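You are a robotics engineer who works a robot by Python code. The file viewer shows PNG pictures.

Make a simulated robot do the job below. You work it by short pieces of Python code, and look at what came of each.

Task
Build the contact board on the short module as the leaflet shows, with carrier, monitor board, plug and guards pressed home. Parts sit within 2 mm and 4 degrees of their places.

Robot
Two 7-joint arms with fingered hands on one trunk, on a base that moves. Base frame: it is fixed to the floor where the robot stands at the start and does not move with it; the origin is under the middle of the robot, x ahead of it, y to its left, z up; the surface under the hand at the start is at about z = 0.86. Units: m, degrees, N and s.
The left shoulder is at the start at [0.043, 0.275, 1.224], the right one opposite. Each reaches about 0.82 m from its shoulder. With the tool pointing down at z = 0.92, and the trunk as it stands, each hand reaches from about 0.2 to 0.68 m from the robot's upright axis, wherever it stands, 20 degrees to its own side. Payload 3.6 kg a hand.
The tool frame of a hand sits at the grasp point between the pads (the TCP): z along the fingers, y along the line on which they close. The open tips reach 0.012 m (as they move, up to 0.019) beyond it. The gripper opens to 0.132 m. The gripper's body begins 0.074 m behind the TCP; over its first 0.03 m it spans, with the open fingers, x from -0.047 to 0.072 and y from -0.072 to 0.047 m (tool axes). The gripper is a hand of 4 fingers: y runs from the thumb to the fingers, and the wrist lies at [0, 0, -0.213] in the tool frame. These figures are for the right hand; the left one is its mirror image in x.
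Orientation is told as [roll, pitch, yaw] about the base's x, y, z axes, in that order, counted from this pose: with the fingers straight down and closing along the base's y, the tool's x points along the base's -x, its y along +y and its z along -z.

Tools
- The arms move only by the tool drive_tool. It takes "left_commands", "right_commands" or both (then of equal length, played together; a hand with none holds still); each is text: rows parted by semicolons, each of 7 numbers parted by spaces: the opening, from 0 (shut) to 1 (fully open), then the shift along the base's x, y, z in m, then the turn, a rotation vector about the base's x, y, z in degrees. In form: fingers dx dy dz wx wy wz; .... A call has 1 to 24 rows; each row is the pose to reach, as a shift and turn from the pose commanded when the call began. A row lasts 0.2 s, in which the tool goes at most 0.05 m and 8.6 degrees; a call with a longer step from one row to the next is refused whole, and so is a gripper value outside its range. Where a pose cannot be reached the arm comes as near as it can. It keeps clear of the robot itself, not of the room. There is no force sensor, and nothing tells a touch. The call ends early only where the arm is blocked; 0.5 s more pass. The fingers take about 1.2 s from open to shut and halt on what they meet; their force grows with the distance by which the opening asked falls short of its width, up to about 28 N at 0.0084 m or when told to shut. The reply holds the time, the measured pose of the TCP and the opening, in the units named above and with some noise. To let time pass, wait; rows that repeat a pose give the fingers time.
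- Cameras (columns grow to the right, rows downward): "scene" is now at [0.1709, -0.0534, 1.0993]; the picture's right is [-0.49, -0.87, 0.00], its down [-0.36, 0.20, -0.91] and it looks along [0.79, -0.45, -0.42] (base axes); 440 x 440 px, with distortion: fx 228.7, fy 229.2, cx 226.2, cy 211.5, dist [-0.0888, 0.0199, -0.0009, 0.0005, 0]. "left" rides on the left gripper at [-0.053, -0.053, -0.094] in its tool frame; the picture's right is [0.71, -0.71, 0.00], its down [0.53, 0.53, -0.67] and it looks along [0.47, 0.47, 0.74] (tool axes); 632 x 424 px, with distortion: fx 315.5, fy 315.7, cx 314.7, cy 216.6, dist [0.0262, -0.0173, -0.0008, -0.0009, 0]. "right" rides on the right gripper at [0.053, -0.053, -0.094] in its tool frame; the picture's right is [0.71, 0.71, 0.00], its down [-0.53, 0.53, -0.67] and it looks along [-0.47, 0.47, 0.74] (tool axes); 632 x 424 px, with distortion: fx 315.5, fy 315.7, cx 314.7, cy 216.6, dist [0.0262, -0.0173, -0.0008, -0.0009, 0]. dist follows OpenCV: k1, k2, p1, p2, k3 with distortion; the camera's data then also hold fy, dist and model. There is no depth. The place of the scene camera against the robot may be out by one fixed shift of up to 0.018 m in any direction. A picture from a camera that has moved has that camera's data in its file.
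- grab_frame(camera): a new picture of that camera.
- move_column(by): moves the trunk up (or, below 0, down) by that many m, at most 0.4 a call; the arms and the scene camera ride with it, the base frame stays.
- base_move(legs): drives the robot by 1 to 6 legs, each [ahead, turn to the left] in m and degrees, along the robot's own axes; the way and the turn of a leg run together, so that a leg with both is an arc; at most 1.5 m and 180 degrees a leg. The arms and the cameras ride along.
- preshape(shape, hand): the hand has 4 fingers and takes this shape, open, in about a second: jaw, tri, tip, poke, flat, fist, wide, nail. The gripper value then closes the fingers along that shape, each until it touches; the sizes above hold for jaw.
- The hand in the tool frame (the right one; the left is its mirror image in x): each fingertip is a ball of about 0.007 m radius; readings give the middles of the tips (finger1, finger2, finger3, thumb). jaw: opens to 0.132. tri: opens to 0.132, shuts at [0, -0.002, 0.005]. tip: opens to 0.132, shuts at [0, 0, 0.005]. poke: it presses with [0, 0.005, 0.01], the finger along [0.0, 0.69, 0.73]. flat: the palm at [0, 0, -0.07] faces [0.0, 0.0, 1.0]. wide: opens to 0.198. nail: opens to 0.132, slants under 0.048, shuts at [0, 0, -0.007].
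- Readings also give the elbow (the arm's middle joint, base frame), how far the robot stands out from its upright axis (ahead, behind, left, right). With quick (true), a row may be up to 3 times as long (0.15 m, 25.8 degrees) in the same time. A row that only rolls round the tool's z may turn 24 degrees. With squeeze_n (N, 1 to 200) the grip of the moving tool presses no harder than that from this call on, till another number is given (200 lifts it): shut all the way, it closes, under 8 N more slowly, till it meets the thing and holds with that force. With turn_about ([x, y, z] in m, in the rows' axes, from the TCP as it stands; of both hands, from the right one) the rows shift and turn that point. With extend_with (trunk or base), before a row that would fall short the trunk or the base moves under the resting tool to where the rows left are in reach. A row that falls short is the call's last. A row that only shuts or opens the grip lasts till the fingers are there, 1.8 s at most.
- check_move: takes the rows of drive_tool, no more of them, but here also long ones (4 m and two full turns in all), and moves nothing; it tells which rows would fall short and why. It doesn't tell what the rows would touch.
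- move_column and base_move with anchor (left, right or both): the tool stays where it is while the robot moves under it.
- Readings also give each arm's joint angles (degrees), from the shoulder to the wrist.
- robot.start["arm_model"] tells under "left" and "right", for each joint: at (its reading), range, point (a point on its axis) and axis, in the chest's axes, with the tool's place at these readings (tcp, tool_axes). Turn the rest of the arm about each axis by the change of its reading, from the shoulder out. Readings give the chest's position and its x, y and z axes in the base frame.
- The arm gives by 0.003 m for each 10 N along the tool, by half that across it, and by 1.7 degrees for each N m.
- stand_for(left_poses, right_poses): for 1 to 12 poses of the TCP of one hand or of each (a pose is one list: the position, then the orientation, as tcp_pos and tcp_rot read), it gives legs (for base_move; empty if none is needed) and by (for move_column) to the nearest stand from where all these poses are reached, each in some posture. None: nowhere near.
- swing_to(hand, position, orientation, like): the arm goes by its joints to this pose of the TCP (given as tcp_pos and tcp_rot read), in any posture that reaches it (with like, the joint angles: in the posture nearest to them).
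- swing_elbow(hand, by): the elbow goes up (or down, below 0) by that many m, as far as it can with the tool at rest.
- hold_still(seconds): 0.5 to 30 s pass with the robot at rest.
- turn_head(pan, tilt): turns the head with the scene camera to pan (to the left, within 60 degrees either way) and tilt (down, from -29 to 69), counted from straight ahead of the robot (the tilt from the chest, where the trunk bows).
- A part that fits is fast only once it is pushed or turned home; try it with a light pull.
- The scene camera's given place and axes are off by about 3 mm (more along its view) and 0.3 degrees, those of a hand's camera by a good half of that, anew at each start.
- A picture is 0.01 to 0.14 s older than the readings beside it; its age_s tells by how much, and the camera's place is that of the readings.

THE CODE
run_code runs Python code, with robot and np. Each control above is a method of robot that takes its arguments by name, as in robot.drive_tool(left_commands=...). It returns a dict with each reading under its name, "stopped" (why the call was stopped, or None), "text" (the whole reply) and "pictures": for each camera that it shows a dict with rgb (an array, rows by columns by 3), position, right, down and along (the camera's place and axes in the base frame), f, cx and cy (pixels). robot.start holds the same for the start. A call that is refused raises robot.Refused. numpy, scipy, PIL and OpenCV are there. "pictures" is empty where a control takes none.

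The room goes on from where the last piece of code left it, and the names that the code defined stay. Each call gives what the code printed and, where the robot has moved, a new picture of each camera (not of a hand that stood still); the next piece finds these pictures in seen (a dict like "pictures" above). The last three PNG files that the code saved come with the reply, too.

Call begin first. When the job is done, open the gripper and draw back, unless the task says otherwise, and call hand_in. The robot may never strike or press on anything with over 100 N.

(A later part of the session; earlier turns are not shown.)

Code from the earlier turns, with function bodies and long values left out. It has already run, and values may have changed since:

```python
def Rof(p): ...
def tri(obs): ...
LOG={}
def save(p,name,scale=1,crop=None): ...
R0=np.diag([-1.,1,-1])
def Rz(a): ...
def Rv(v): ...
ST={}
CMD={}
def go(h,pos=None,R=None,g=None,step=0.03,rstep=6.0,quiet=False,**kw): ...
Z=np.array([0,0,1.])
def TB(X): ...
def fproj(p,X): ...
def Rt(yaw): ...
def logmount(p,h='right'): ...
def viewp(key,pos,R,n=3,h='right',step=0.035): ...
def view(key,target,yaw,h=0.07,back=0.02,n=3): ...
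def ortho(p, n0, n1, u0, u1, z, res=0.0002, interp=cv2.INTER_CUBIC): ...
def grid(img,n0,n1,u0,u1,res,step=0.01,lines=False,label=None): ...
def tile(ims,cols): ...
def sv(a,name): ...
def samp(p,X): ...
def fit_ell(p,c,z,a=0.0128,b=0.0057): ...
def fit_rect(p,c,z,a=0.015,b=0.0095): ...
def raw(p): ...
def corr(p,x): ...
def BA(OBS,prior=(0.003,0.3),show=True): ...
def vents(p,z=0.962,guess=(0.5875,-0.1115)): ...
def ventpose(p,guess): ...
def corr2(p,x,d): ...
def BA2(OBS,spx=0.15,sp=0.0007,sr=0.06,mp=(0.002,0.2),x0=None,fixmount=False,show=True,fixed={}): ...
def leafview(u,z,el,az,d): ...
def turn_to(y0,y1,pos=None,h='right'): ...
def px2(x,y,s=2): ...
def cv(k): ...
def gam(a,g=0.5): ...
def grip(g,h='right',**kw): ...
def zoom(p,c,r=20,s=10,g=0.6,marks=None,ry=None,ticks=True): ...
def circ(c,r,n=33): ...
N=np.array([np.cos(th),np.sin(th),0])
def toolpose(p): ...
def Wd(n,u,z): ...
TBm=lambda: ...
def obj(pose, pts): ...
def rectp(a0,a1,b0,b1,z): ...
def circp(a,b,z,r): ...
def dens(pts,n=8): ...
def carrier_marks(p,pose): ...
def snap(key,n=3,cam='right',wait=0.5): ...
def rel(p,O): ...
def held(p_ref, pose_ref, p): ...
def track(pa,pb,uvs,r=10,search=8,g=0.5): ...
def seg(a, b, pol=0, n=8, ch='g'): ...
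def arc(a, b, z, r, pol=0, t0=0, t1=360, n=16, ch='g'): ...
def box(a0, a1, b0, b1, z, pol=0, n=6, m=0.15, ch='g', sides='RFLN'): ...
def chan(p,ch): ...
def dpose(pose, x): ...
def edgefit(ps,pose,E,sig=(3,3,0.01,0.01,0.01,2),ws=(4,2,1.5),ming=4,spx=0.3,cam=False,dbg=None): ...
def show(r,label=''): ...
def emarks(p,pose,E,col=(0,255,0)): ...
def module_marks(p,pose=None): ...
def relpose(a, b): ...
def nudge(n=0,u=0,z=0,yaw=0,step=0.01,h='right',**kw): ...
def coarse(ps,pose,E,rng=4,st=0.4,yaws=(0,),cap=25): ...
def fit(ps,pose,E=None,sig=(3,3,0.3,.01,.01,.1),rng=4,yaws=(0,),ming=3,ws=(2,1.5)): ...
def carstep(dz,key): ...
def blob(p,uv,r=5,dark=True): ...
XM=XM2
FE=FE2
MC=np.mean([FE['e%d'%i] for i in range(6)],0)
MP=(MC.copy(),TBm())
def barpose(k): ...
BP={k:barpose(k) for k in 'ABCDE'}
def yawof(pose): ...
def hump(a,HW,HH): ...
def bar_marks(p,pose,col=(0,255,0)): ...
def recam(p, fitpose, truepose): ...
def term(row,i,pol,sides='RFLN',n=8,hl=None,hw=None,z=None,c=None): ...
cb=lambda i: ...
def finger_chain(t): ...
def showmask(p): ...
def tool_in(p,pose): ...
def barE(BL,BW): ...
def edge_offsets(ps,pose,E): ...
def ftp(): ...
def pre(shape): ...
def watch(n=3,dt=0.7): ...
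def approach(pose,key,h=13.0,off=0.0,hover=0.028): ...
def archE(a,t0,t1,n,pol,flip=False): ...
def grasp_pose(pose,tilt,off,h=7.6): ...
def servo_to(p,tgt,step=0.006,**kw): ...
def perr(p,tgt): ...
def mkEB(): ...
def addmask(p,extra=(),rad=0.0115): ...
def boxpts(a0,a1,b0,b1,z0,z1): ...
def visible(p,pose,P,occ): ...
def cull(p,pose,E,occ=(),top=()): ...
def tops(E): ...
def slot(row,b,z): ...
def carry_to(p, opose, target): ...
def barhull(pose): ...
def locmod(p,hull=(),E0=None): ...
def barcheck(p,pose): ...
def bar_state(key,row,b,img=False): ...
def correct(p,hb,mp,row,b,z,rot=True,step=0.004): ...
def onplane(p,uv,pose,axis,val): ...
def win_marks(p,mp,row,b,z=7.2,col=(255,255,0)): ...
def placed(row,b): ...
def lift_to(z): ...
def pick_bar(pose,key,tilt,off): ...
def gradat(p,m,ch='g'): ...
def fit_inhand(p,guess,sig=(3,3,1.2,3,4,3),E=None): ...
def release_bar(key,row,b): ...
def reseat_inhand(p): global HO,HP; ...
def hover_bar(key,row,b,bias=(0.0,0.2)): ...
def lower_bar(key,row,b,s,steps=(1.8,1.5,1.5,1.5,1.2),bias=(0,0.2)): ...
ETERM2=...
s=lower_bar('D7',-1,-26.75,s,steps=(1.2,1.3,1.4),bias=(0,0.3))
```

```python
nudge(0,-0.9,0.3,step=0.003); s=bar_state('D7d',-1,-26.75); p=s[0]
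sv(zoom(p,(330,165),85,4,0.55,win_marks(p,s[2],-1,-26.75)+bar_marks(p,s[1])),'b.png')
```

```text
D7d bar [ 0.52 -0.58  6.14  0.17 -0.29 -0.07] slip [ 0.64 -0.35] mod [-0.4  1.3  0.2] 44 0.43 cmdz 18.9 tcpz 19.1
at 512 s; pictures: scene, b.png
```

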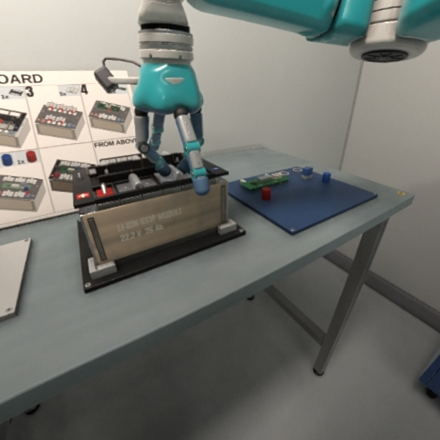

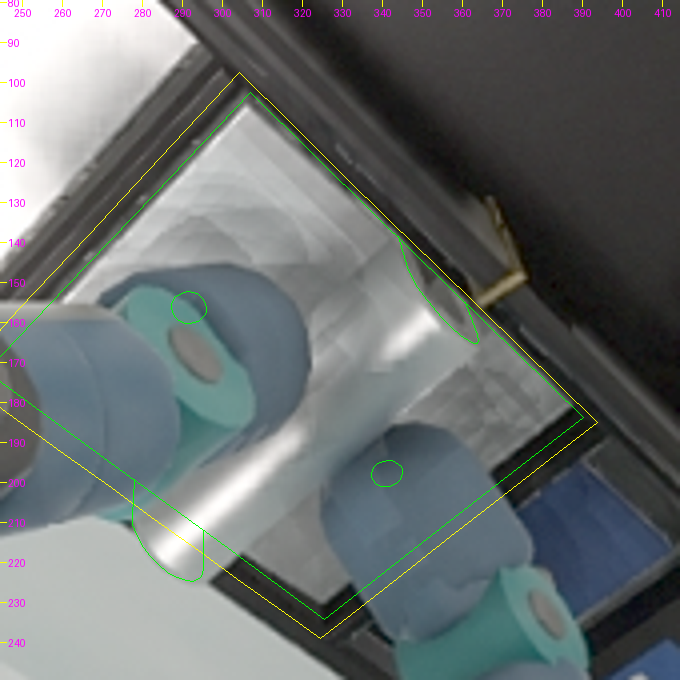

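```python
nudge(-0.2,-0.1,-1.4,step=0.003); s=bar_state('D7e',-1,-26.75); p=s[0]
sv(zoom(p,(330,165),85,4,0.55,win_marks(p,s[2],-1,-26.75)+bar_marks(p,s[1])),'b.png')
release_bar('D7',-1,-26.75)
```

```text
D7e bar [ 0.06 -0.27  5.1   0.1  -0.38 -0.07] slip [-0.25 -0.69] mod [-0.5 -0.7  0. ] 42 0.33 cmdz 17.5 tcpz 18.7
grip 0.13 t 514.4 w 0.0178 [[0.091, 0.0005, -0.0052], [-0.0002, 0.015, 0.0053], [-0.0942, -0.0002, -0.0072], [0.0004, -0.0151, 0.0054]]
[-0.97  0.64 -0.41 -0.04 -0.01 -0.09] 43 0.338256226506778
bar off nominal [ 0.58 -0.04  0.98  0.05 -0.45  0.49] 0.19181387714163006
at 517 s; pictures: scene, right, b.png, c.png
```

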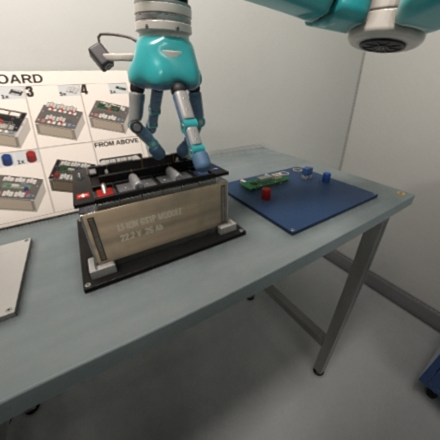

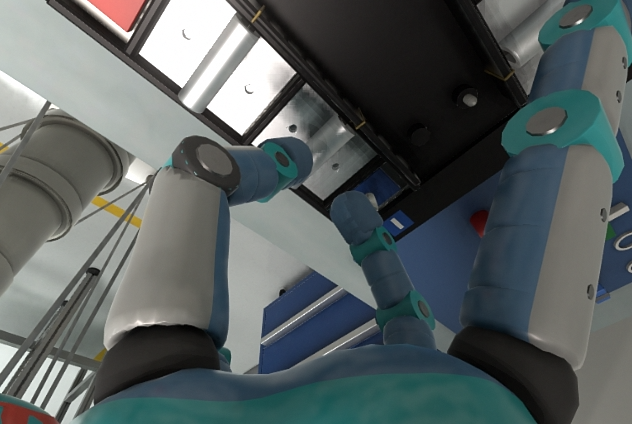

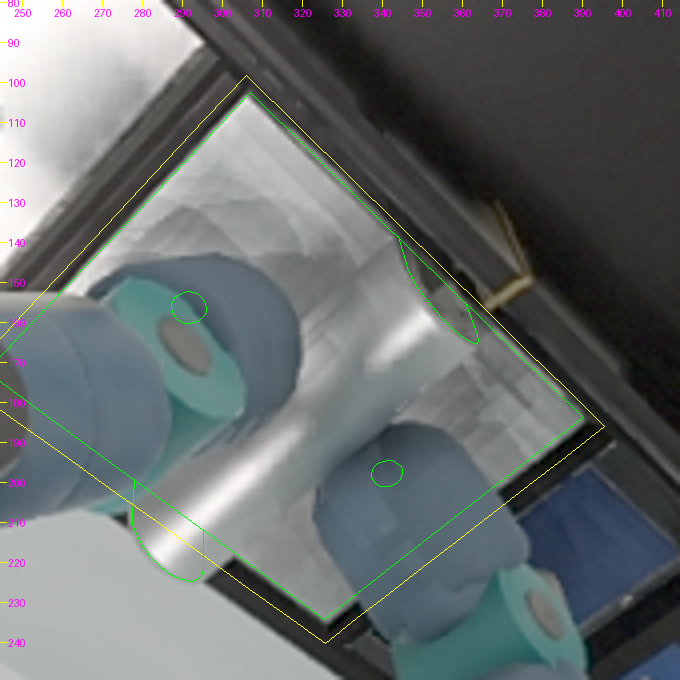

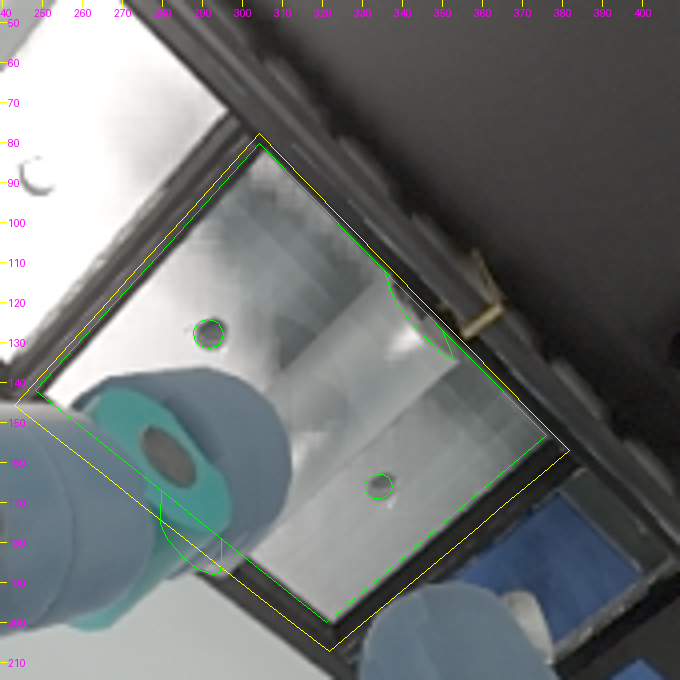

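```python
lift_to(1.06)
go('right',MC+Z*0.10,Rt(180),quiet=True)
pre('jaw'); watch(1)
def viewm(key,target,yaw,h,back):
    p=view(key,target,yaw,h,back); p['ft']=np.array(ST['right_fingertips']); return p
p=viewm('V225',MC,225,0.10,0.05)
p=viewm('V180',MC,180,0.10,0.04)
p=viewm('V135',MC,135,0.10,0.04); save(p,'a.png',2)
p=viewm('V90',MC,90,0.10,0.04)
p=viewm('V45',MC,45,0.10,0.05); save(p,'b.png',2)
p=viewm('V0',MC,0,0.10,0.04)
```

```text
pre jaw 519.8 0.1318 [[74.3, -0.3, 5.2], [-0.2, 70.9, 5.8], [-74.0, 0.3, 5.6], [0.3, -70.6, 5.9]]
520.5 0.132 [[73.3, -0.2, 5.6], [-0.2, 73.1, 5.1], [-71.2, -0.1, 5.1], [-0.1, -72.6, 5.7]]
right t 522.6 pos [0.5387, -0.2454, 1.0643] rot [-0.2, -0.1, -151.8] w 0.132 J [83.2, 45.0, -60.0, 88.6, -88.6, 101.3, -64.8] stop None
right t 524.6 pos [0.558, -0.2739, 1.0632] rot [-0.1, -0.2, 163.2] w 0.132 J [83.2, 46.2, -60.6, 83.3, -89.5, 100.7, -26.4] stop None
right t 526.7 pos [0.5614, -0.3055, 1.0624] rot [-0.1, -0.1, 118.0] w 0.132 J [82.1, 49.5, -60.4, 82.6, -89.3, 100.5, 14.7] stop None
right t 528.7 pos [0.5432, -0.3286, 1.063] rot [0.1, -0.1, 73.3] w 0.132 J [80.2, 54.7, -59.6, 88.0, -88.0, 100.3, 59.5] stop None
right t 530.9 pos [0.5091, -0.3413, 1.0631] rot [0.1, 0.0, 28.1] w 0.132 J [78.1, 60.8, -58.6, 97.2, -85.8, 99.6, 107.8] stop None
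right t 533.0 pos [0.489, -0.3118, 1.063] rot [0.0, 0.1, -16.8] w 0.132 J [79.0, 60.2, -59.4, 103.3, -84.5, 98.9, 159.8] stop None
at 533 s; pictures: scene, right, a.png, b.png
```

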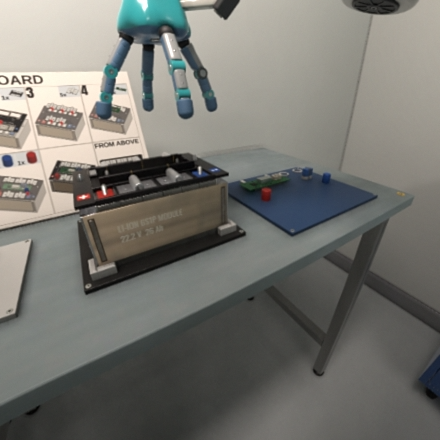

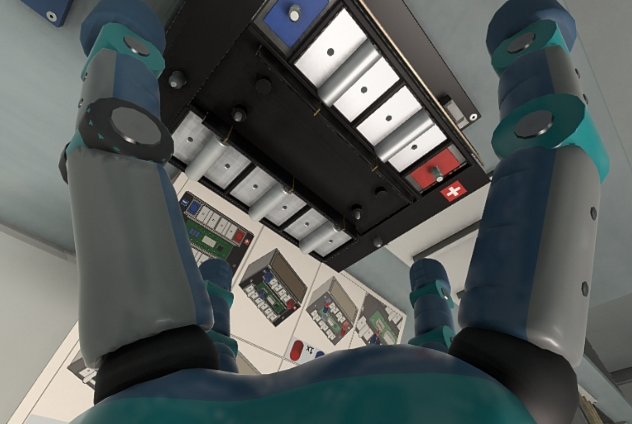

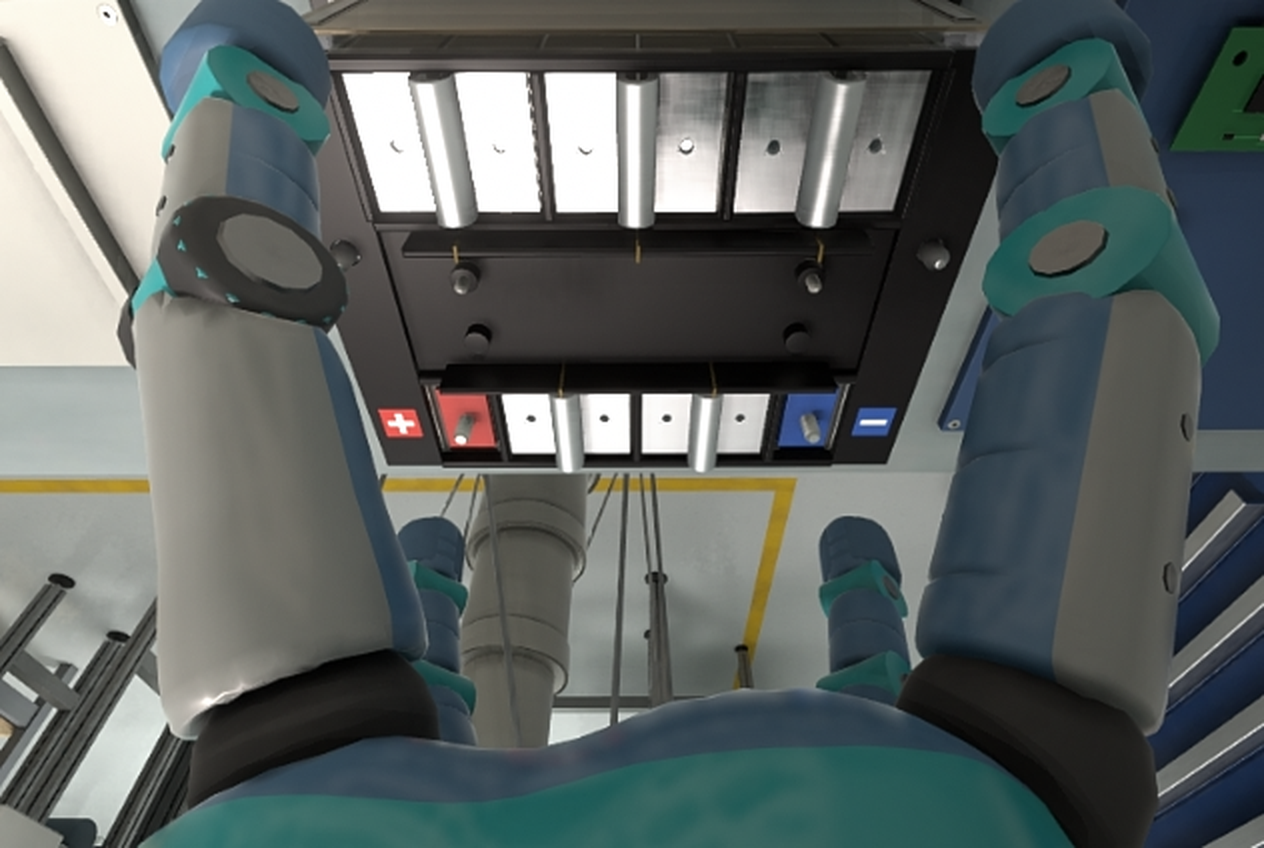

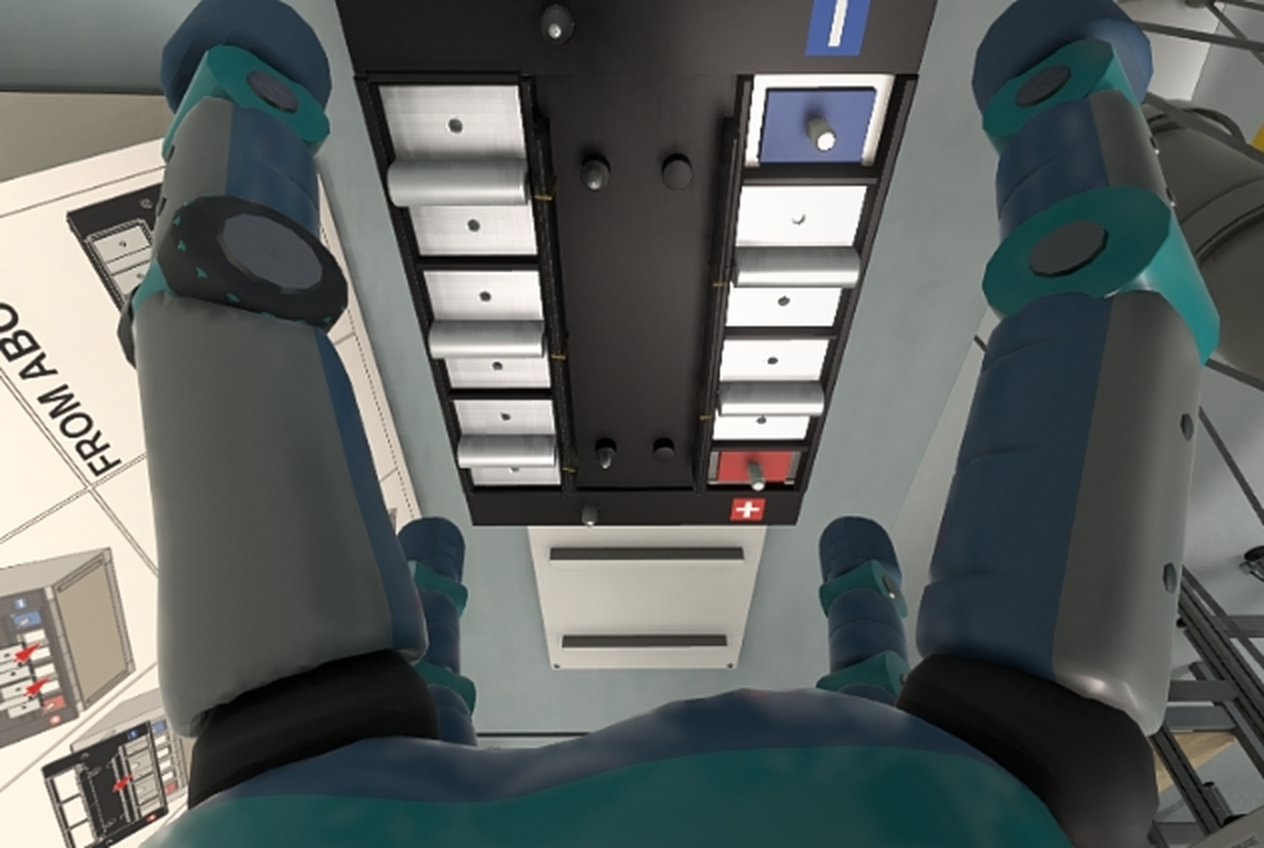

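```python
VK=['V0','V45','V90','V135','V180','V225']
ims=[]
for b in (55.7,-55.7):
    for k in VK:
        p=corr(LOG[k],XM); c=fproj(p,obj(MP,(12,b,9)))[0]
        ims.append(zoom(p,c,14,8,0.5,None))
sv(tile(ims,6),'a.png')
sv(zoom(cv('TA135'),(275,105),120,5,0.8,ry=70),'b.png')
sv(tile([zoom(cv('TA0'),(345,225),95,4,0.8,ry=60),zoom(cv('TA45'),(245,200),62,4,0.8,ry=75),zoom(cv('TB180'),(415,60),80,4,0.8,ry=60),zoom(cv('TB270'),(430,170),75,4,0.8,ry=60)],2),'c.png')
```

```text
at 533 s; pictures: a.png, b.png, c.png
```

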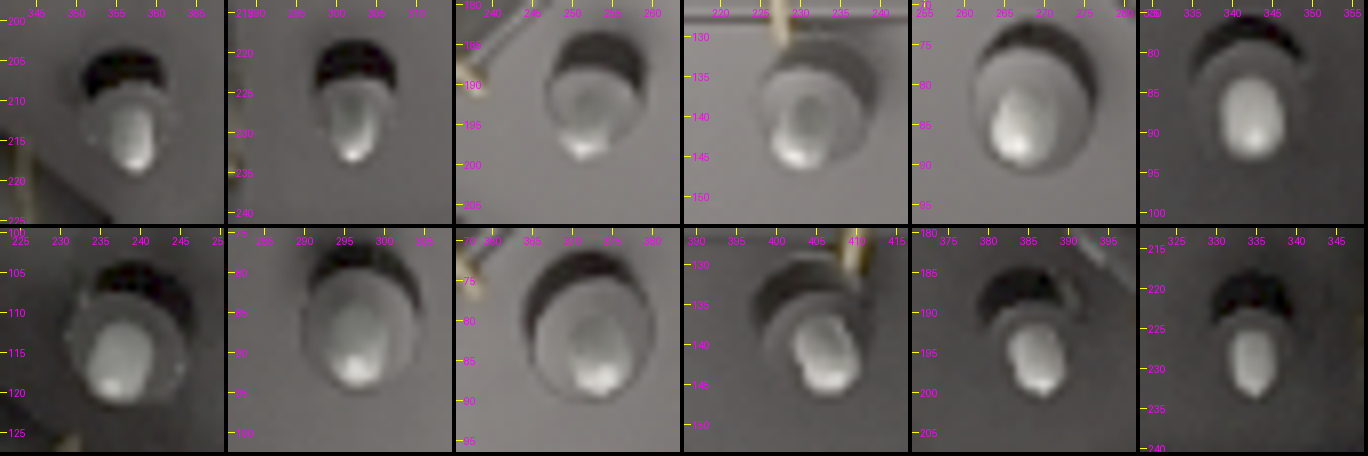

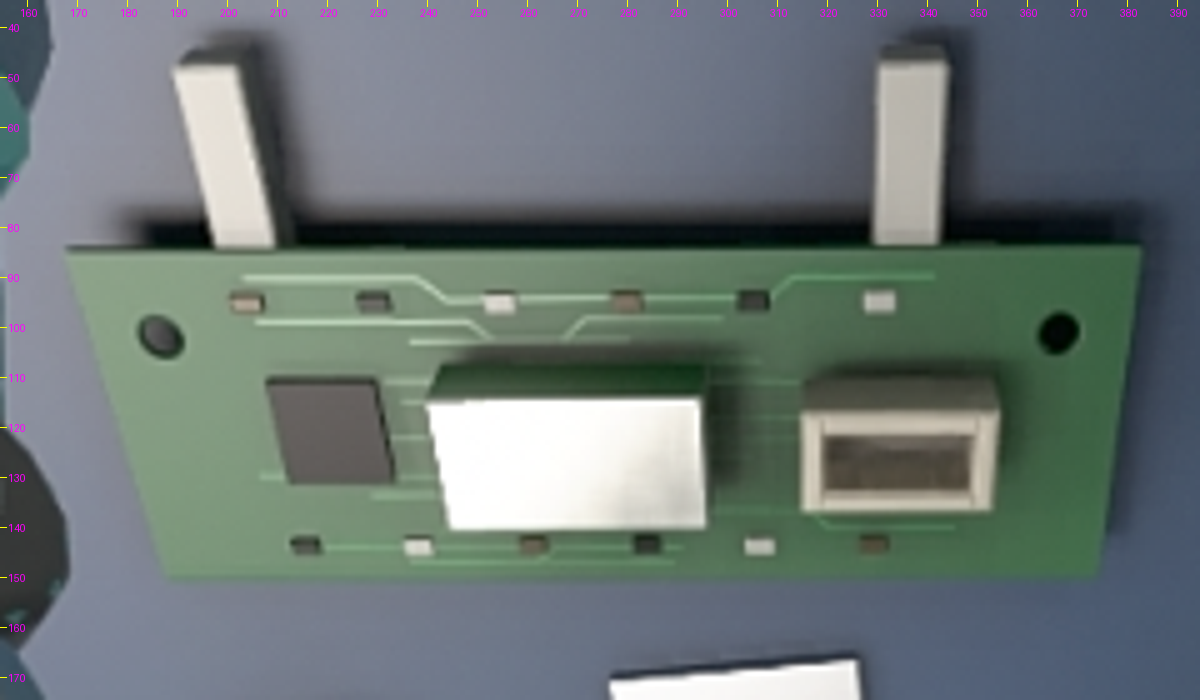

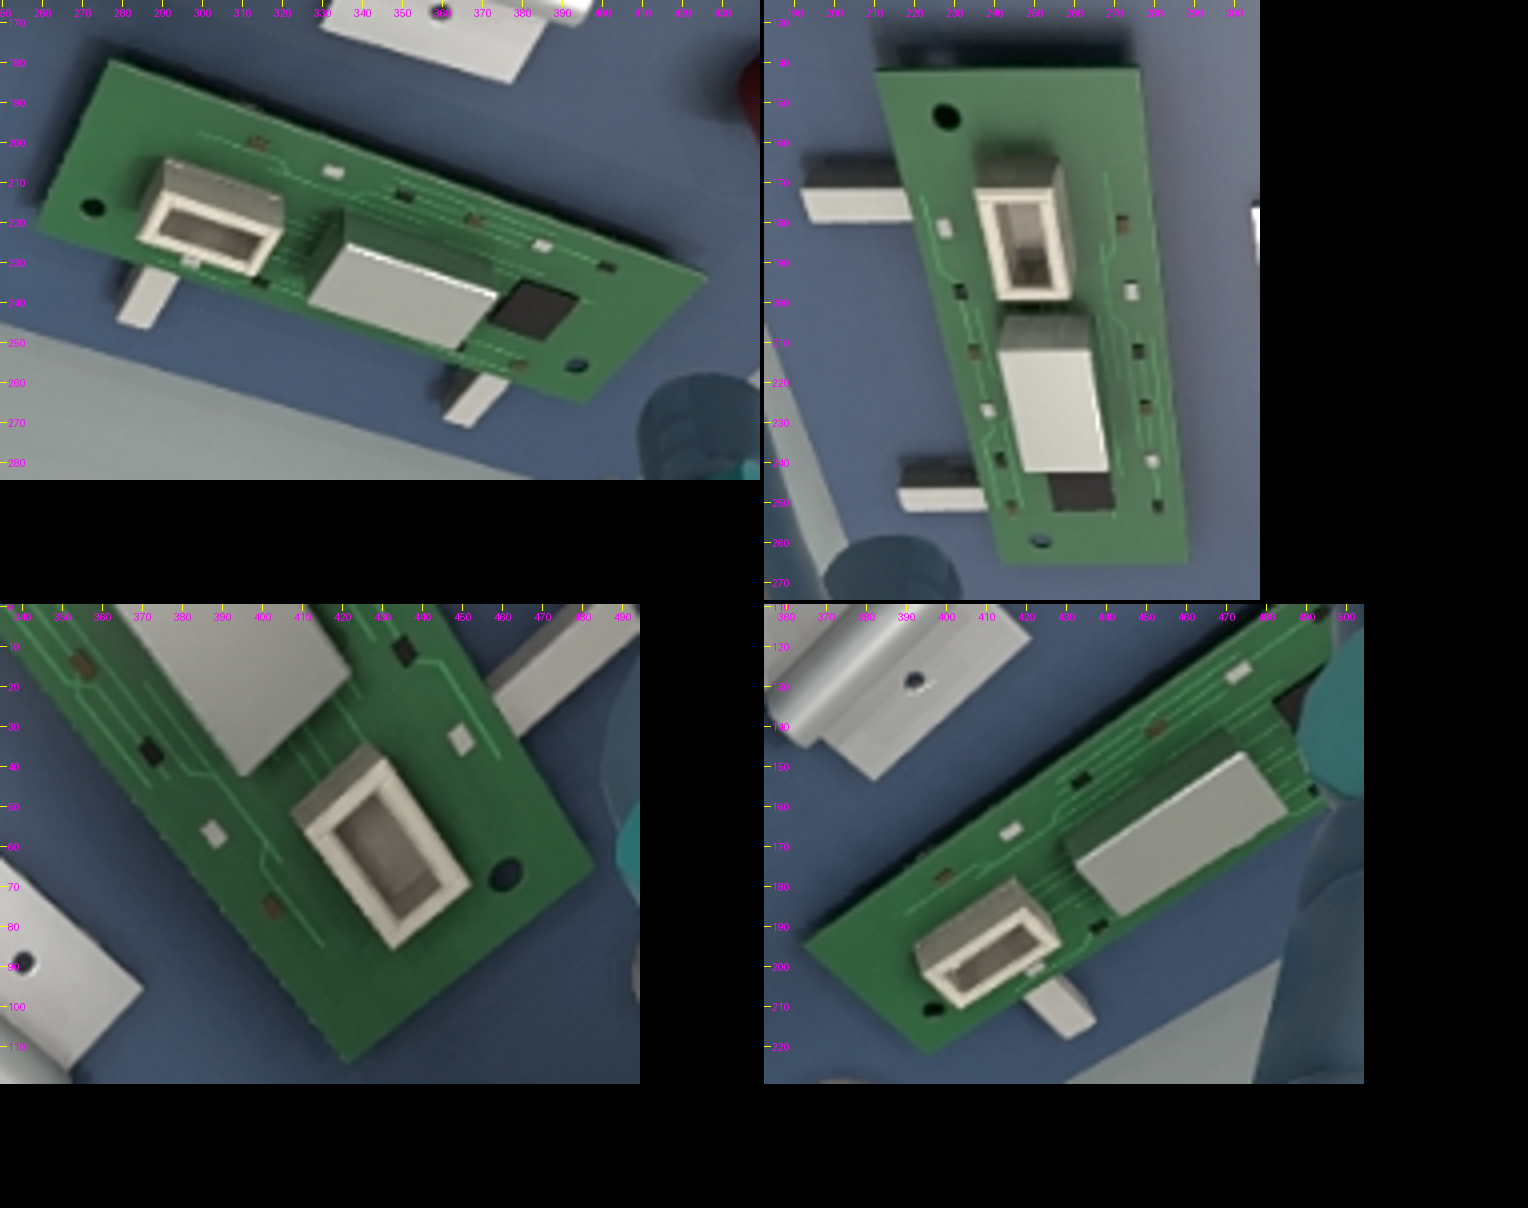

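```python
pb={'TA135':dict(BL=(167.5,83.8),BR=(383,83.3),FL=(187.7,150),FR=(375,150),cBL=(239.7,114.3),cBR=(294.5,113.8),cFL=(244.3,140),cFR=(295.7,140),sBL=(314.7,117),sBR=(354.3,116.5),sFL=(315,136.5),sFR=(353,136.5),kBL=(207.5,110.5),kFL=(212,131),kFR=(233,131),wB3=(254.3,95.2),wB6=(330.3,94.7),wF2=(238,143.8),wF5=(306.3,143.8)),
'TA0':dict(FR=(277,179.2),FL=(426.3,234),BL=(395,265.2),BR=(258.3,221.5),cFR=(335.5,225),cFL=(374,238),cBL=(363.5,251.7),cBR=(326.3,239.5),sFR=(290,212),sFL=(320.3,222),sBL=(313.3,233.7),sBR=(283.5,223.5),kFL=(394.3,239),kFR=(380.5,234.5),kBL=(385.7,249.7),wF5=(333,207.3),wF2=(384.7,225.7)),
'TA45':dict(BR=(210.3,142),FR=(276.3,141.7),FL=(288.7,265.2),BL=(241.5,265.2),cBR=(241,212),cFR=(263.7,211.7),cFL=(268.5,242),cBL=(247.5,242.3),sBR=(235.3,171.5),sFR=(255.5,171.3),sFL=(259.3,199.3),sBL=(241,199.3),wB6=(227.5,181.5),wB3=(238.3,227),wF5=(274.2,197),wF2=(279.3,239.7)),
'TB180':dict(FR=(421.5,114.3),BR=(483,65),cFR=(395.5,42.3),cBR=(422,17.3),sFL=(410.3,56.3),sBL=(430.3,38),sBR=(452.3,69.5),sFR=(432.5,85.7),wB6=(449.5,33.3),wF5=(387.7,57))}
BC=(FE['bL']+FE['bR'])/2-N*0.012; d=TB(FE['bL']-FE['bR']); BRD0=(BC,Rz(np.degrees(np.arctan2(-d[0],d[1])))@TBm()); print(TB(BC),yawof(BRD0),np.linalg.norm(d))
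for n in pb['TA135']:
    X,e=tri([(cv(k),np.array(d[n])) for k,d in pb.items() if n in d]); print(n,(BRD0[1].T@(X-BC)*1000).round(1),np.round(e,1))
```

```text
[ 0.6287 -0.417   0.8775] 0.10597105577150395 0.11185286465472419
BL [22.8 64.6 -0.9] [0.4 0.  0.3]
BR [ 22.4 -64.8  -0.8] [0.7 0.4 0.2 0.1]
FL [-21.8  64.8  -0.4] [0.2 0.1 0.2]
FR [-22.2 -65.1  -0.3] [0.9 0.2 0.4 0.5]
cBL [ 8.7 21.7 10.3] [0.3 0.3 0.4]
cBR [  8.7 -11.7  10.1] [0.1 0.2 0.1 0.3]
cFL [-8.6 21.5 10.2] [0.2 0.1 0.1]
cFR [ -8.5 -11.8  10.1] [0.5 0.6 0.1 0.3]
sBL [  6.7 -23.9  10.2] [0.1 0.2 0.2 0.2]
sBR [  6.7 -48.2   9.8] [0.1 0.3 0.3 0.4]
sFL [ -6.6 -23.9  10.1] [0.3 0.1 0.2 0.2]
sFR [ -6.7 -48.2  10. ] [0.4 0.5 0.8 0.5]
kBL [ 7.  44.   1.1] [0.1 0.1]
kFL [-6.9 43.9  0.9] [0.6 0.5]
kFR [-6.9 30.2  1.2] [0.2 0.1]
wB3 [16.6 12.9  0.9] [0.3 0.2]
wB6 [ 16.6 -33.4   0.7] [0.2 0.2 0.3]
wF2 [-16.3  28.4   0.8] [0.5 0.5 0.2]
wF5 [-16.5 -18.    0.7] [0.3 0.2 0.5 0.3]
at 533 s; pictures: none, as the robot has not moved
```

```python
RIM=[(-30.6,30.6,-82,82,0,7.2),(24.3,27.5,-71,71,0,19),(-27.5,-24.3,-71,71,0,19),(70.2,75,-82,82,0,7.2),(-75,-70.2,-82,82,0,7.2),(-75,75,79,104,0,7.2),(-75,75,-104,-79,0,7.2)]
RIM+=[(30,71,b-1.5,b+1.5,0,7.2) for b in(26.75,-26.75)]+[(-71,-30,b-1.5,b+1.5,0,7.2) for b in(0,53.5,-53.5)]+[(-53.5,-47.5,b-3,b+3,2,15.5) for b in(66.9,-66.9)]
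SLOTS=[(1,53.5),(1,0),(1,-53.5),(-1,26.75),(-1,-26.75)]
OCC=RIM+[(r*50.5-19,r*50.5+19,b-5.3,b+5.3,1,15) for r,b in SLOTS]
def xf(E,pose):  # edges given in a sub-frame (pose relative to module, mm) -> module frame
    o,R=pose; return [dict(e,P=e['P']@R.T+o,T=e['T']@R.T) for e in E]
def barLE(): return [seg((18.95,8,0),(18.95,22,0),1,5),seg((18.95,-22,0),(18.95,-8,0),1,5),seg((16,24.45,0),(-16,24.45,0),1,8),seg((-16,-24.45,0),(16,-24.45,0),1,8),seg((-18.95,22,0),(-18.95,8,0),1,5),seg((-18.95,-8,0),(-18.95,-22,0),1,5),arc(0,14.4,0,1.65,-1,n=8),arc(0,-14.4,0,1.65,-1,n=8)]
LM={'bar%d'%i:[barLE(),(np.array([r*50.5,b,3.4]),np.eye(3)),(1,1,1,1,1,1)] for i,(r,b) in enumerate(SLOTS)}
LM['plus']=[tops(box(-7,7,-7,7,0,1,n=5,ch='r')),(np.array([-50.9,92.15,6.3]),np.eye(3)),(.5,.5,.7,.001,.001,.001)]
LM['minus']=[tops(box(-7,7,-7,7,0,1,n=5,ch='b')),(np.array([-50.9,-92.15,6.3]),np.eye(3)),(.5,.5,.7,.001,.001,.001)]
for nm,a,b in[('pBL',12,55.8),('pBR',12,-55.8),('pFL',-12,55.8),('pFR',-12,-55.8)]: LM[nm]=[tops([arc(0,0,0,4.5,0,n=20)]),(np.array([a,b,6.8]),np.eye(3)),(.5,.5,.7,.001,.001,.001)]
for nm,b in[('stL',66.9),('stR',-66.9)]: LM[nm]=[tops([arc(0,0,0,2.4,1,n=12)]),(np.array([-50.5,b,15.3]),np.eye(3)),(.5,.5,.7,.001,.001,.001)]
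def allE(skip=()): return ETERM2+sum([xf(v[0],v[1]) for k,v in LM.items() if k not in skip],[])
CVV={}
for it in range(3):
    for k in VK:
        q=addmask(corr(LOG[k],XM)); r=fit(q,MP,cull(q,MP,allE(),OCC),sig=(1,1,.8,.06,.06,.06),rng=2.4); CVV[k]=recam(q,r[0],MP)
        if it==2: print(k,r[1]['x'].round(2),r[1]['n'],round(r[1]['med'],2))
    for nm,v in LM.items():
        o,R=v[1]; pose=(obj(MP,o)[0],MP[1]@R); ps=[]
        for k in VK:
            Ec=cull(CVV[k],MP,xf(v[0],v[1]),OCC); ps.append((CVV[k],[dict(e,P=(e['P']-o)@R,T=e['T']@R) for e in Ec]))
        r=edgefit(ps,pose,None,sig=v[2],ws=(2,1.5),ming=2)
        v[1]=(MP[1].T@(r[0][0]-MP[0])*1000,MP[1].T@r[0][1])
        if it==2: print(nm,relpose(r[0],MP),r[1]['n'],round(r[1]['med'],2))
```

```text
V0 [-0.91  1.02  2.21  0.1   0.01  0.07] 323 0.22
V45 [-0.97 -0.6   0.96  0.02  0.    0.05] 358 0.2
V90 [-1.   -0.74 -0.58  0.06  0.05  0.06] 342 0.22
V135 [ 0.53 -0.89  0.72  0.02  0.1   0.08] 336 0.22
V180 [ 1.13  0.3   1.39 -0.03  0.13  0.11] 313 0.27
V225 [0.   1.19 1.55 0.01 0.04 0.04] 342 0.23
bar0 [50.84 53.5   3.14  0.46 -0.76  0.03] 216 0.19
bar1 [50.6   0.22  3.18 -0.25 -0.7  -0.04] 226 0.18
bar2 [ 50.48 -53.41   3.1   -0.27  -0.5    0.4 ] 232 0.19
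bar3 [-50.59  26.9    3.15   0.06  -0.04   0.02] 228 0.12
bar4 [-50.63 -26.48   3.03  -0.47   0.09   0.23] 232 0.2
plus [-50.41  91.36   6.62   0.     0.     0.  ] 93 0.5
minus [-50.66 -92.33   6.37  -0.     0.    -0.  ] 80 0.41
pBL [11.63 55.23  8.6   0.   -0.    0.  ] 104 0.36
pBR [ 11.65 -55.92   8.51  -0.     0.    -0.  ] 94 0.28
pFL [-12.14  55.21   8.42  -0.    -0.    -0.  ] 104 0.23
pFR [-12.07 -55.89   8.35  -0.    -0.     0.  ] 114 0.3
stL [-50.82  66.31  15.56  -0.    -0.    -0.  ] 72 0.39
stR [-50.57 -67.18  15.67   0.    -0.     0.  ] 67 0.55
at 533 s; pictures: none, as the robot has not moved
```

```python
def lmfit(show_=True):
    for nm,v in LM.items():
        o,R=v[1]; pose=(obj(MP,o)[0],MP[1]@R); ps=[]
        for k in VK:
            Ec=cull(CVV[k],MP,xf(v[0],v[1]),OCC); ps.append((CVV[k],[dict(e,P=(e['P']-o)@R,T=e['T']@R) for e in Ec]))
        r=edgefit(ps,pose,None,sig=v[2],ws=(2,1.5),ming=2)
        v[1]=(MP[1].T@(r[0][0]-MP[0])*1000,MP[1].T@r[0][1])
        if show_: print(nm,relpose(r[0],MP),r[1]['n'],round(r[1]['med'],2))
for it in range(3):
    D=[];RR=[]
    for k in VK:
        q=addmask(corr(LOG[k],XM)); r=fit(q,MP,cull(q,MP,allE(),OCC),sig=(1,1,.8,.06,.06,.06),rng=2.4); c=recam(q,r[0],MP); CVV[k]=c; D.append(Rof(q).T@(c['position']-q['position']))
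    m=np.mean(D,0); print('mean camera-frame shift',m*1000)
    for k in VK: CVV[k]['position']=CVV[k]['position']-Rof(CVV[k])@m
    lmfit(it==2)
ims=[]
for nm in('pBL','pBR'):
    for k in VK:
        p=CVV[k]; o=LM[nm][1][0]
        ims.append(zoom(p,fproj(p,obj(MP,o+[0,0,1]))[0],14,8,0.5,[fproj(p,obj(MP,circp(o[0],o[1],o[2],4.5))),([fproj(p,obj(MP,(o[0],o[1],14.5)))[0]],(255,0,0))]))
sv(tile(ims,6),'a.png')
```

```text
mean camera-frame shift [-0.7315 -0.0891  1.1285]
mean camera-frame shift [-0.2522 -0.2105  0.3222]
mean camera-frame shift [-0.2659  0.0031  0.0854]
bar0 [51.12 53.2   3.21  0.46 -0.41 -0.22] 196 0.21
bar1 [50.56 -0.31  3.27 -0.06 -0.8  -0.32] 228 0.3
bar2 [ 50.24 -54.16   3.19  -0.33  -0.61   0.15] 229 0.3
bar3 [-51.1   26.75   3.15   0.29   0.2   -0.32] 217 0.2
bar4 [-51.39 -26.87   3.09  -0.36   0.26  -0.  ] 223 0.2
plus [-50.78  91.44   5.03   0.     0.     0.  ] 77 0.23
minus [-51.87 -92.93   6.35  -0.     0.    -0.  ] 70 0.18
pBL [11.6  55.11  8.39 -0.   -0.    0.  ] 99 0.31
pBR [ 11.16 -56.59   8.31  -0.     0.    -0.  ] 97 0.39
pFL [-12.34  55.34   8.17  -0.    -0.    -0.  ] 105 0.27
pFR [-12.63 -56.49   8.28  -0.    -0.     0.  ] 115 0.27
stL [-51.41  66.7   15.27  -0.    -0.    -0.  ] 70 0.33
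stR [-51.65 -67.9   15.63   0.    -0.    -0.  ] 68 0.6
at 533 s; pictures: a.png
```

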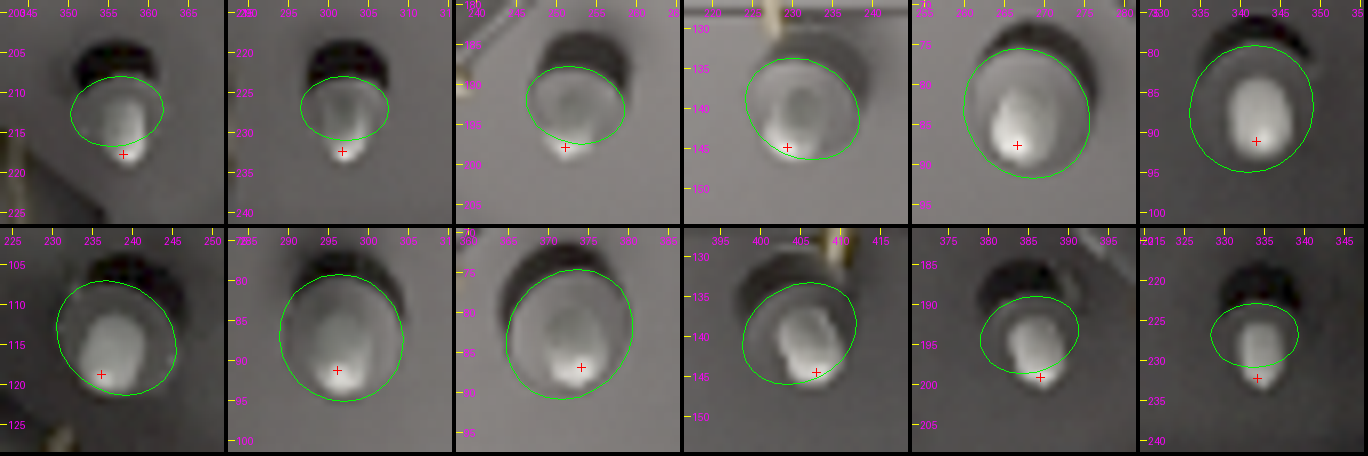

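```python
for rad in (4.3,4.0,3.8):
    out=[]
    for nm in('pBL','pBR','pFL','pFR'):
        o=LM[nm][1][0]; r=edgefit([(CVV[k],cull(CVV[k],(obj(MP,o)[0],MP[1]),tops([arc(0,0,0,rad,0,n=20)]))) for k in VK],(obj(MP,o-[0,0,0.5])[0],MP[1]),None,sig=(.5,.5,1,.001,.001,.001),ws=(1.5,1.2),ming=1.5)
        out.append((relpose(r[0],MP)[:3].round(1).tolist(),round(r[1]['med'],2),r[1]['n']))
        if rad==4.0: LM[nm][0]=tops([arc(0,0,0,rad,0,n=20)]); LM[nm][1]=(relpose(r[0],MP)[:3],np.eye(3))
    print(rad,out)
pc=np.mean([LM[n][1][0] for n in('pBL','pBR','pFL','pFR')],0); dv=LM['pBL'][1][0]+LM['pFL'][1][0]-LM['pBR'][1][0]-LM['pFR'][1][0]
SEAT=(pc+[0,0,1.6],np.degrees(np.arctan2(-dv[0],dv[1]))); print(SEAT)
BRD0=(BC-Z*0.0005,BRD0[1])   # origin: middle of the board's top face
CAN=(-8.65,8.65,-11.8,21.6,10.7); SOC=(-6.7,6.7,-48.2,-23.9,10.5)
EBRD=box(-22.3,22.3,-64.8,64.8,0,1,n=12,m=0.06,ch='gr')+box(*CAN,1,n=8)+box(*SOC,1,n=7,sides='RN')+box(-7,7,30.2,44,1.6,-1,n=5,sides='RN')+[arc(12,s*55.9,0,2.55,-1,n=12,ch='gr') for s in(1,-1)]
for a,bs in((16.6,(12.9,-33.4)),(-16.5,(28.4,-18))):
    for b in bs: EBRD+=box(a-1,a+1,b-2,b+2,1.2,1,n=2,m=0.3,sides='RNL')
BOCC=[(*CAN[:4],0,CAN[4]-0.3),(*SOC[:4],0,SOC[4]-0.3)]
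def board_marks(p,pose,col=(0,255,0)):
    L=[dens(rectp(-22.3,22.3,-64.8,64.8,0)),dens(rectp(*CAN)),dens(rectp(*SOC)),dens(rectp(-7,7,30.2,44,1.6))]+[circp(12,s*55.9,0,2.55) for s in(1,-1)]
    return [(fproj(p,obj(pose,l)),col) for l in L]
lift_to(1.08)
go('right',np.r_[obj(BRD0,(0,-13.3,0))[0][:2],1.08],Rt(90),step=0.04,rstep=8,quiet=True)
go('right',np.r_[CMD['right'][0][:2],1.0],Rt(180),step=0.04,rstep=8,quiet=True)
pre('tip'); watch(1); grip(0.60,squeeze_n=200); watch(2)
go('right',obj(BRD0,(0,-13.3,36))[0],step=0.025,quiet=True)
p=addmask(snap('K0')); E=cull(p,BRD0,EBRD,BOCC); r=fit(p,BRD0,E,sig=(3,3,1,.01,.01,1),rng=3); show(r)
sv(zoom(p,(316,170),316,2,0.7,board_marks(p,r[0]),ry=170),'a.png')
```

```text
4.3 [([11.7, 55.1, 8.4], np.float64(0.26), 100), ([11.2, -56.7, 8.0], np.float64(0.34), 98), ([-12.3, 55.4, 8.1], np.float64(0.29), 105), ([-12.6, -56.5, 8.2], np.float64(0.23), 116)]
4.0 [([11.8, 55.4, 7.6], np.float64(0.42), 98), ([11.3, -56.7, 7.5], np.float64(0.22), 92), ([-12.2, 55.3, 7.7], np.float64(0.38), 110), ([-12.6, -56.6, 7.9], np.float64(0.39), 109)]
3.8 [([11.8, 55.4, 7.3], np.float64(0.38), 103), ([11.3, -56.6, 7.0], np.float64(0.33), 93), ([-12.2, 55.3, 7.3], np.float64(0.32), 103), ([-12.8, -56.6, 7.2], np.float64(0.3), 85)]
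(array([-0.43  , -0.645 ,  9.2825]), np.float64(-0.24561762702923925))
pre tip 540.1 0.132 [[92.6, -0.2, -7.3], [-0.2, 73.1, 5.1], [-95.0, 0.5, -7.6], [-0.1, -72.6, 5.7]]
540.8 0.132 [[95.9, -0.1, -10.0], [-0.2, 73.1, 5.1], [-96.9, 0.5, -9.5], [0.2, -71.7, 5.4]]
grip 0.6 t 542.7 w 0.079 [[0.0955, 0.0005, -0.009], [0.0001, 0.0462, 0.0051], [-0.0965, 0.0006, -0.0088], [0.0005, -0.0464, 0.0066]]
543.4 0.0795 [[95.5, 0.5, -9.0], [0.1, 46.2, 5.1], [-96.5, 0.6, -8.8], [-0.3, -45.6, 4.1]]
544.1 0.0795 [[95.5, 0.5, -9.0], [0.1, 46.2, 5.1], [-96.5, 0.6, -8.8], [-0.3, -45.6, 4.1]]
 x [-0.01 -0.05 -0.13 -0.    0.   -0.18] n 108 med 0.20 {0: (0.08, 12), 1: (0.0, 7), 2: (0.03, 5), 3: (0.1, 8), 4: (-0.12, 8), 5: (0.6, 8), 6: (-0.18, 8), 7: (0.09, 8), 8: (-0.32, 7), 9: (0.0, 7), 10: (0.78, 4), 11: (0.38, 1), 12: (-1.18, 7), 13: (-0.52, 2), 14: (0.27, 2), 15: (1.09, 2), 16: (-0.02, 2), 17: (-0.03, 2), 18: (0.86, 2), 19: (-0.22, 2), 20: (0.12, 2), 21: (0.45, 2)}
at 546 s; pictures: scene, right, a.png
```

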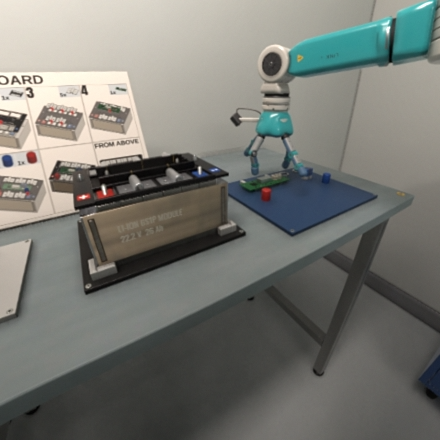

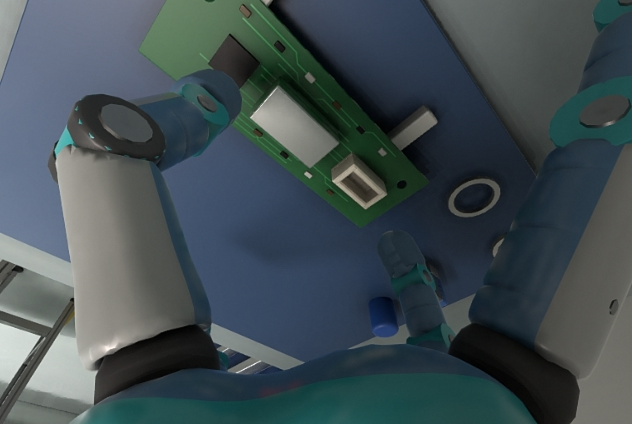

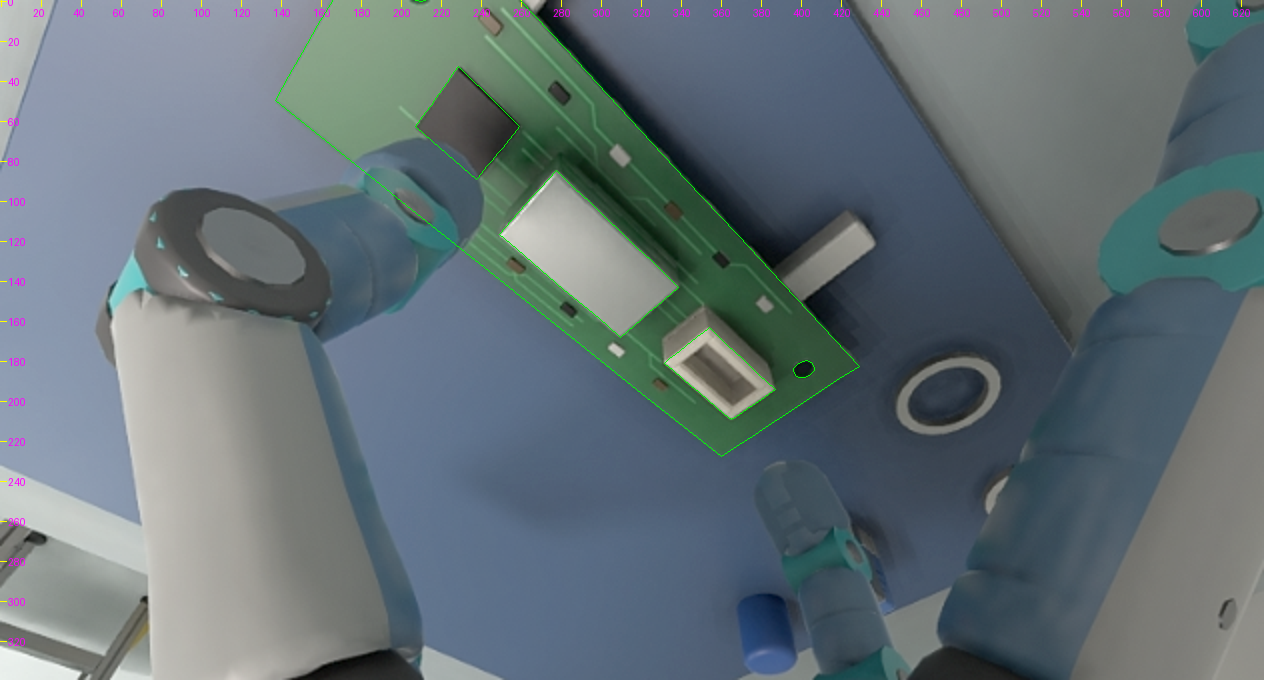

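```python
def bgrasp(pose): return obj(pose,(0,-13.3,13.7))[0],pose[1]@Rv([0.8,0,0])@Rz(180)@R0
servo_to(p,bgrasp(r[0]))
p=addmask(snap('K1')); r=fit(p,r[0],cull(p,r[0],EBRD,BOCC),sig=(3,3,1,.01,.01,1),rng=2.4); print(r[1]['x'].round(2),r[1]['n'],r[1]['med']); e=perr(p,bgrasp(r[0])); print(e)
if abs(e[2])>0.6 or abs(e[0])>1 or abs(e[1])>1.3:
    servo_to(p,bgrasp(r[0]))
    p=addmask(snap('K1')); r=fit(p,r[0],cull(p,r[0],EBRD,BOCC),sig=(3,3,1,.01,.01,1),rng=2.4); print(perr(p,bgrasp(r[0])))
grip(0.0,squeeze_n=8); watch(2)
p1=addmask(snap('K2')); r1=fit(p1,held(p,r[0],p1),cull(p1,held(p,r[0],p1),EBRD,BOCC),sig=(2,2,1,2,2,1),rng=2.4); print('closed',relpose(r1[0],held(p,r[0],p1)),r1[1]['n'],r1[1]['med'])
nudge(0,0,14,step=0.005)
p2=addmask(snap('K3')); r2=fit(p2,held(p1,r1[0],p2),cull(p2,held(p1,r1[0],p2),EBRD,BOCC),sig=(2,2,1,2,2,1),rng=2.4); print('lifted',relpose(r2[0],held(p,r[0],p2)),r2[1]['n'],r2[1]['med']); ftp()
sv(zoom(p2,(316,150),200,3,0.7,board_marks(p2,r2[0]),ry=150),'a.png')
```

```text
[-0.47  0.56  0.96  0.    0.    0.06] 104 0.3382251391574731
[ 0.33 -0.51 -0.6  -0.33  0.12 -0.01]
grip 0.0 t 549.0 w 0.0658 [[0.0888, -0.0004, -0.0023], [-0.0002, 0.0391, 0.0051], [-0.0871, 0.0, -0.0028], [-0.0007, -0.0396, 0.0053]]
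549.7 0.0658 [[77.5, 0.0, 2.9], [-0.2, 39.1, 5.1], [-80.4, 0.3, 0.6], [-0.7, -39.6, 5.3]]
550.4 0.0658 [[76.1, -0.2, 5.2], [-0.2, 39.1, 5.1], [-78.0, 0.4, 2.2], [-0.7, -39.6, 5.3]]
closed [ 0.06 -0.82  0.49 -0.14  0.1  -0.02] 91 0.2386806847322338
lifted [ 0.04 -0.87  0.45  0.03  0.13 -0.01] 95 0.2874109043169628
552.2 0.0658 [[76.1, -0.2, 5.2], [-0.2, 39.1, 5.1], [-75.7, 0.5, 4.0], [-0.7, -39.6, 5.3]]
at 552 s; pictures: scene, right, a.png
```

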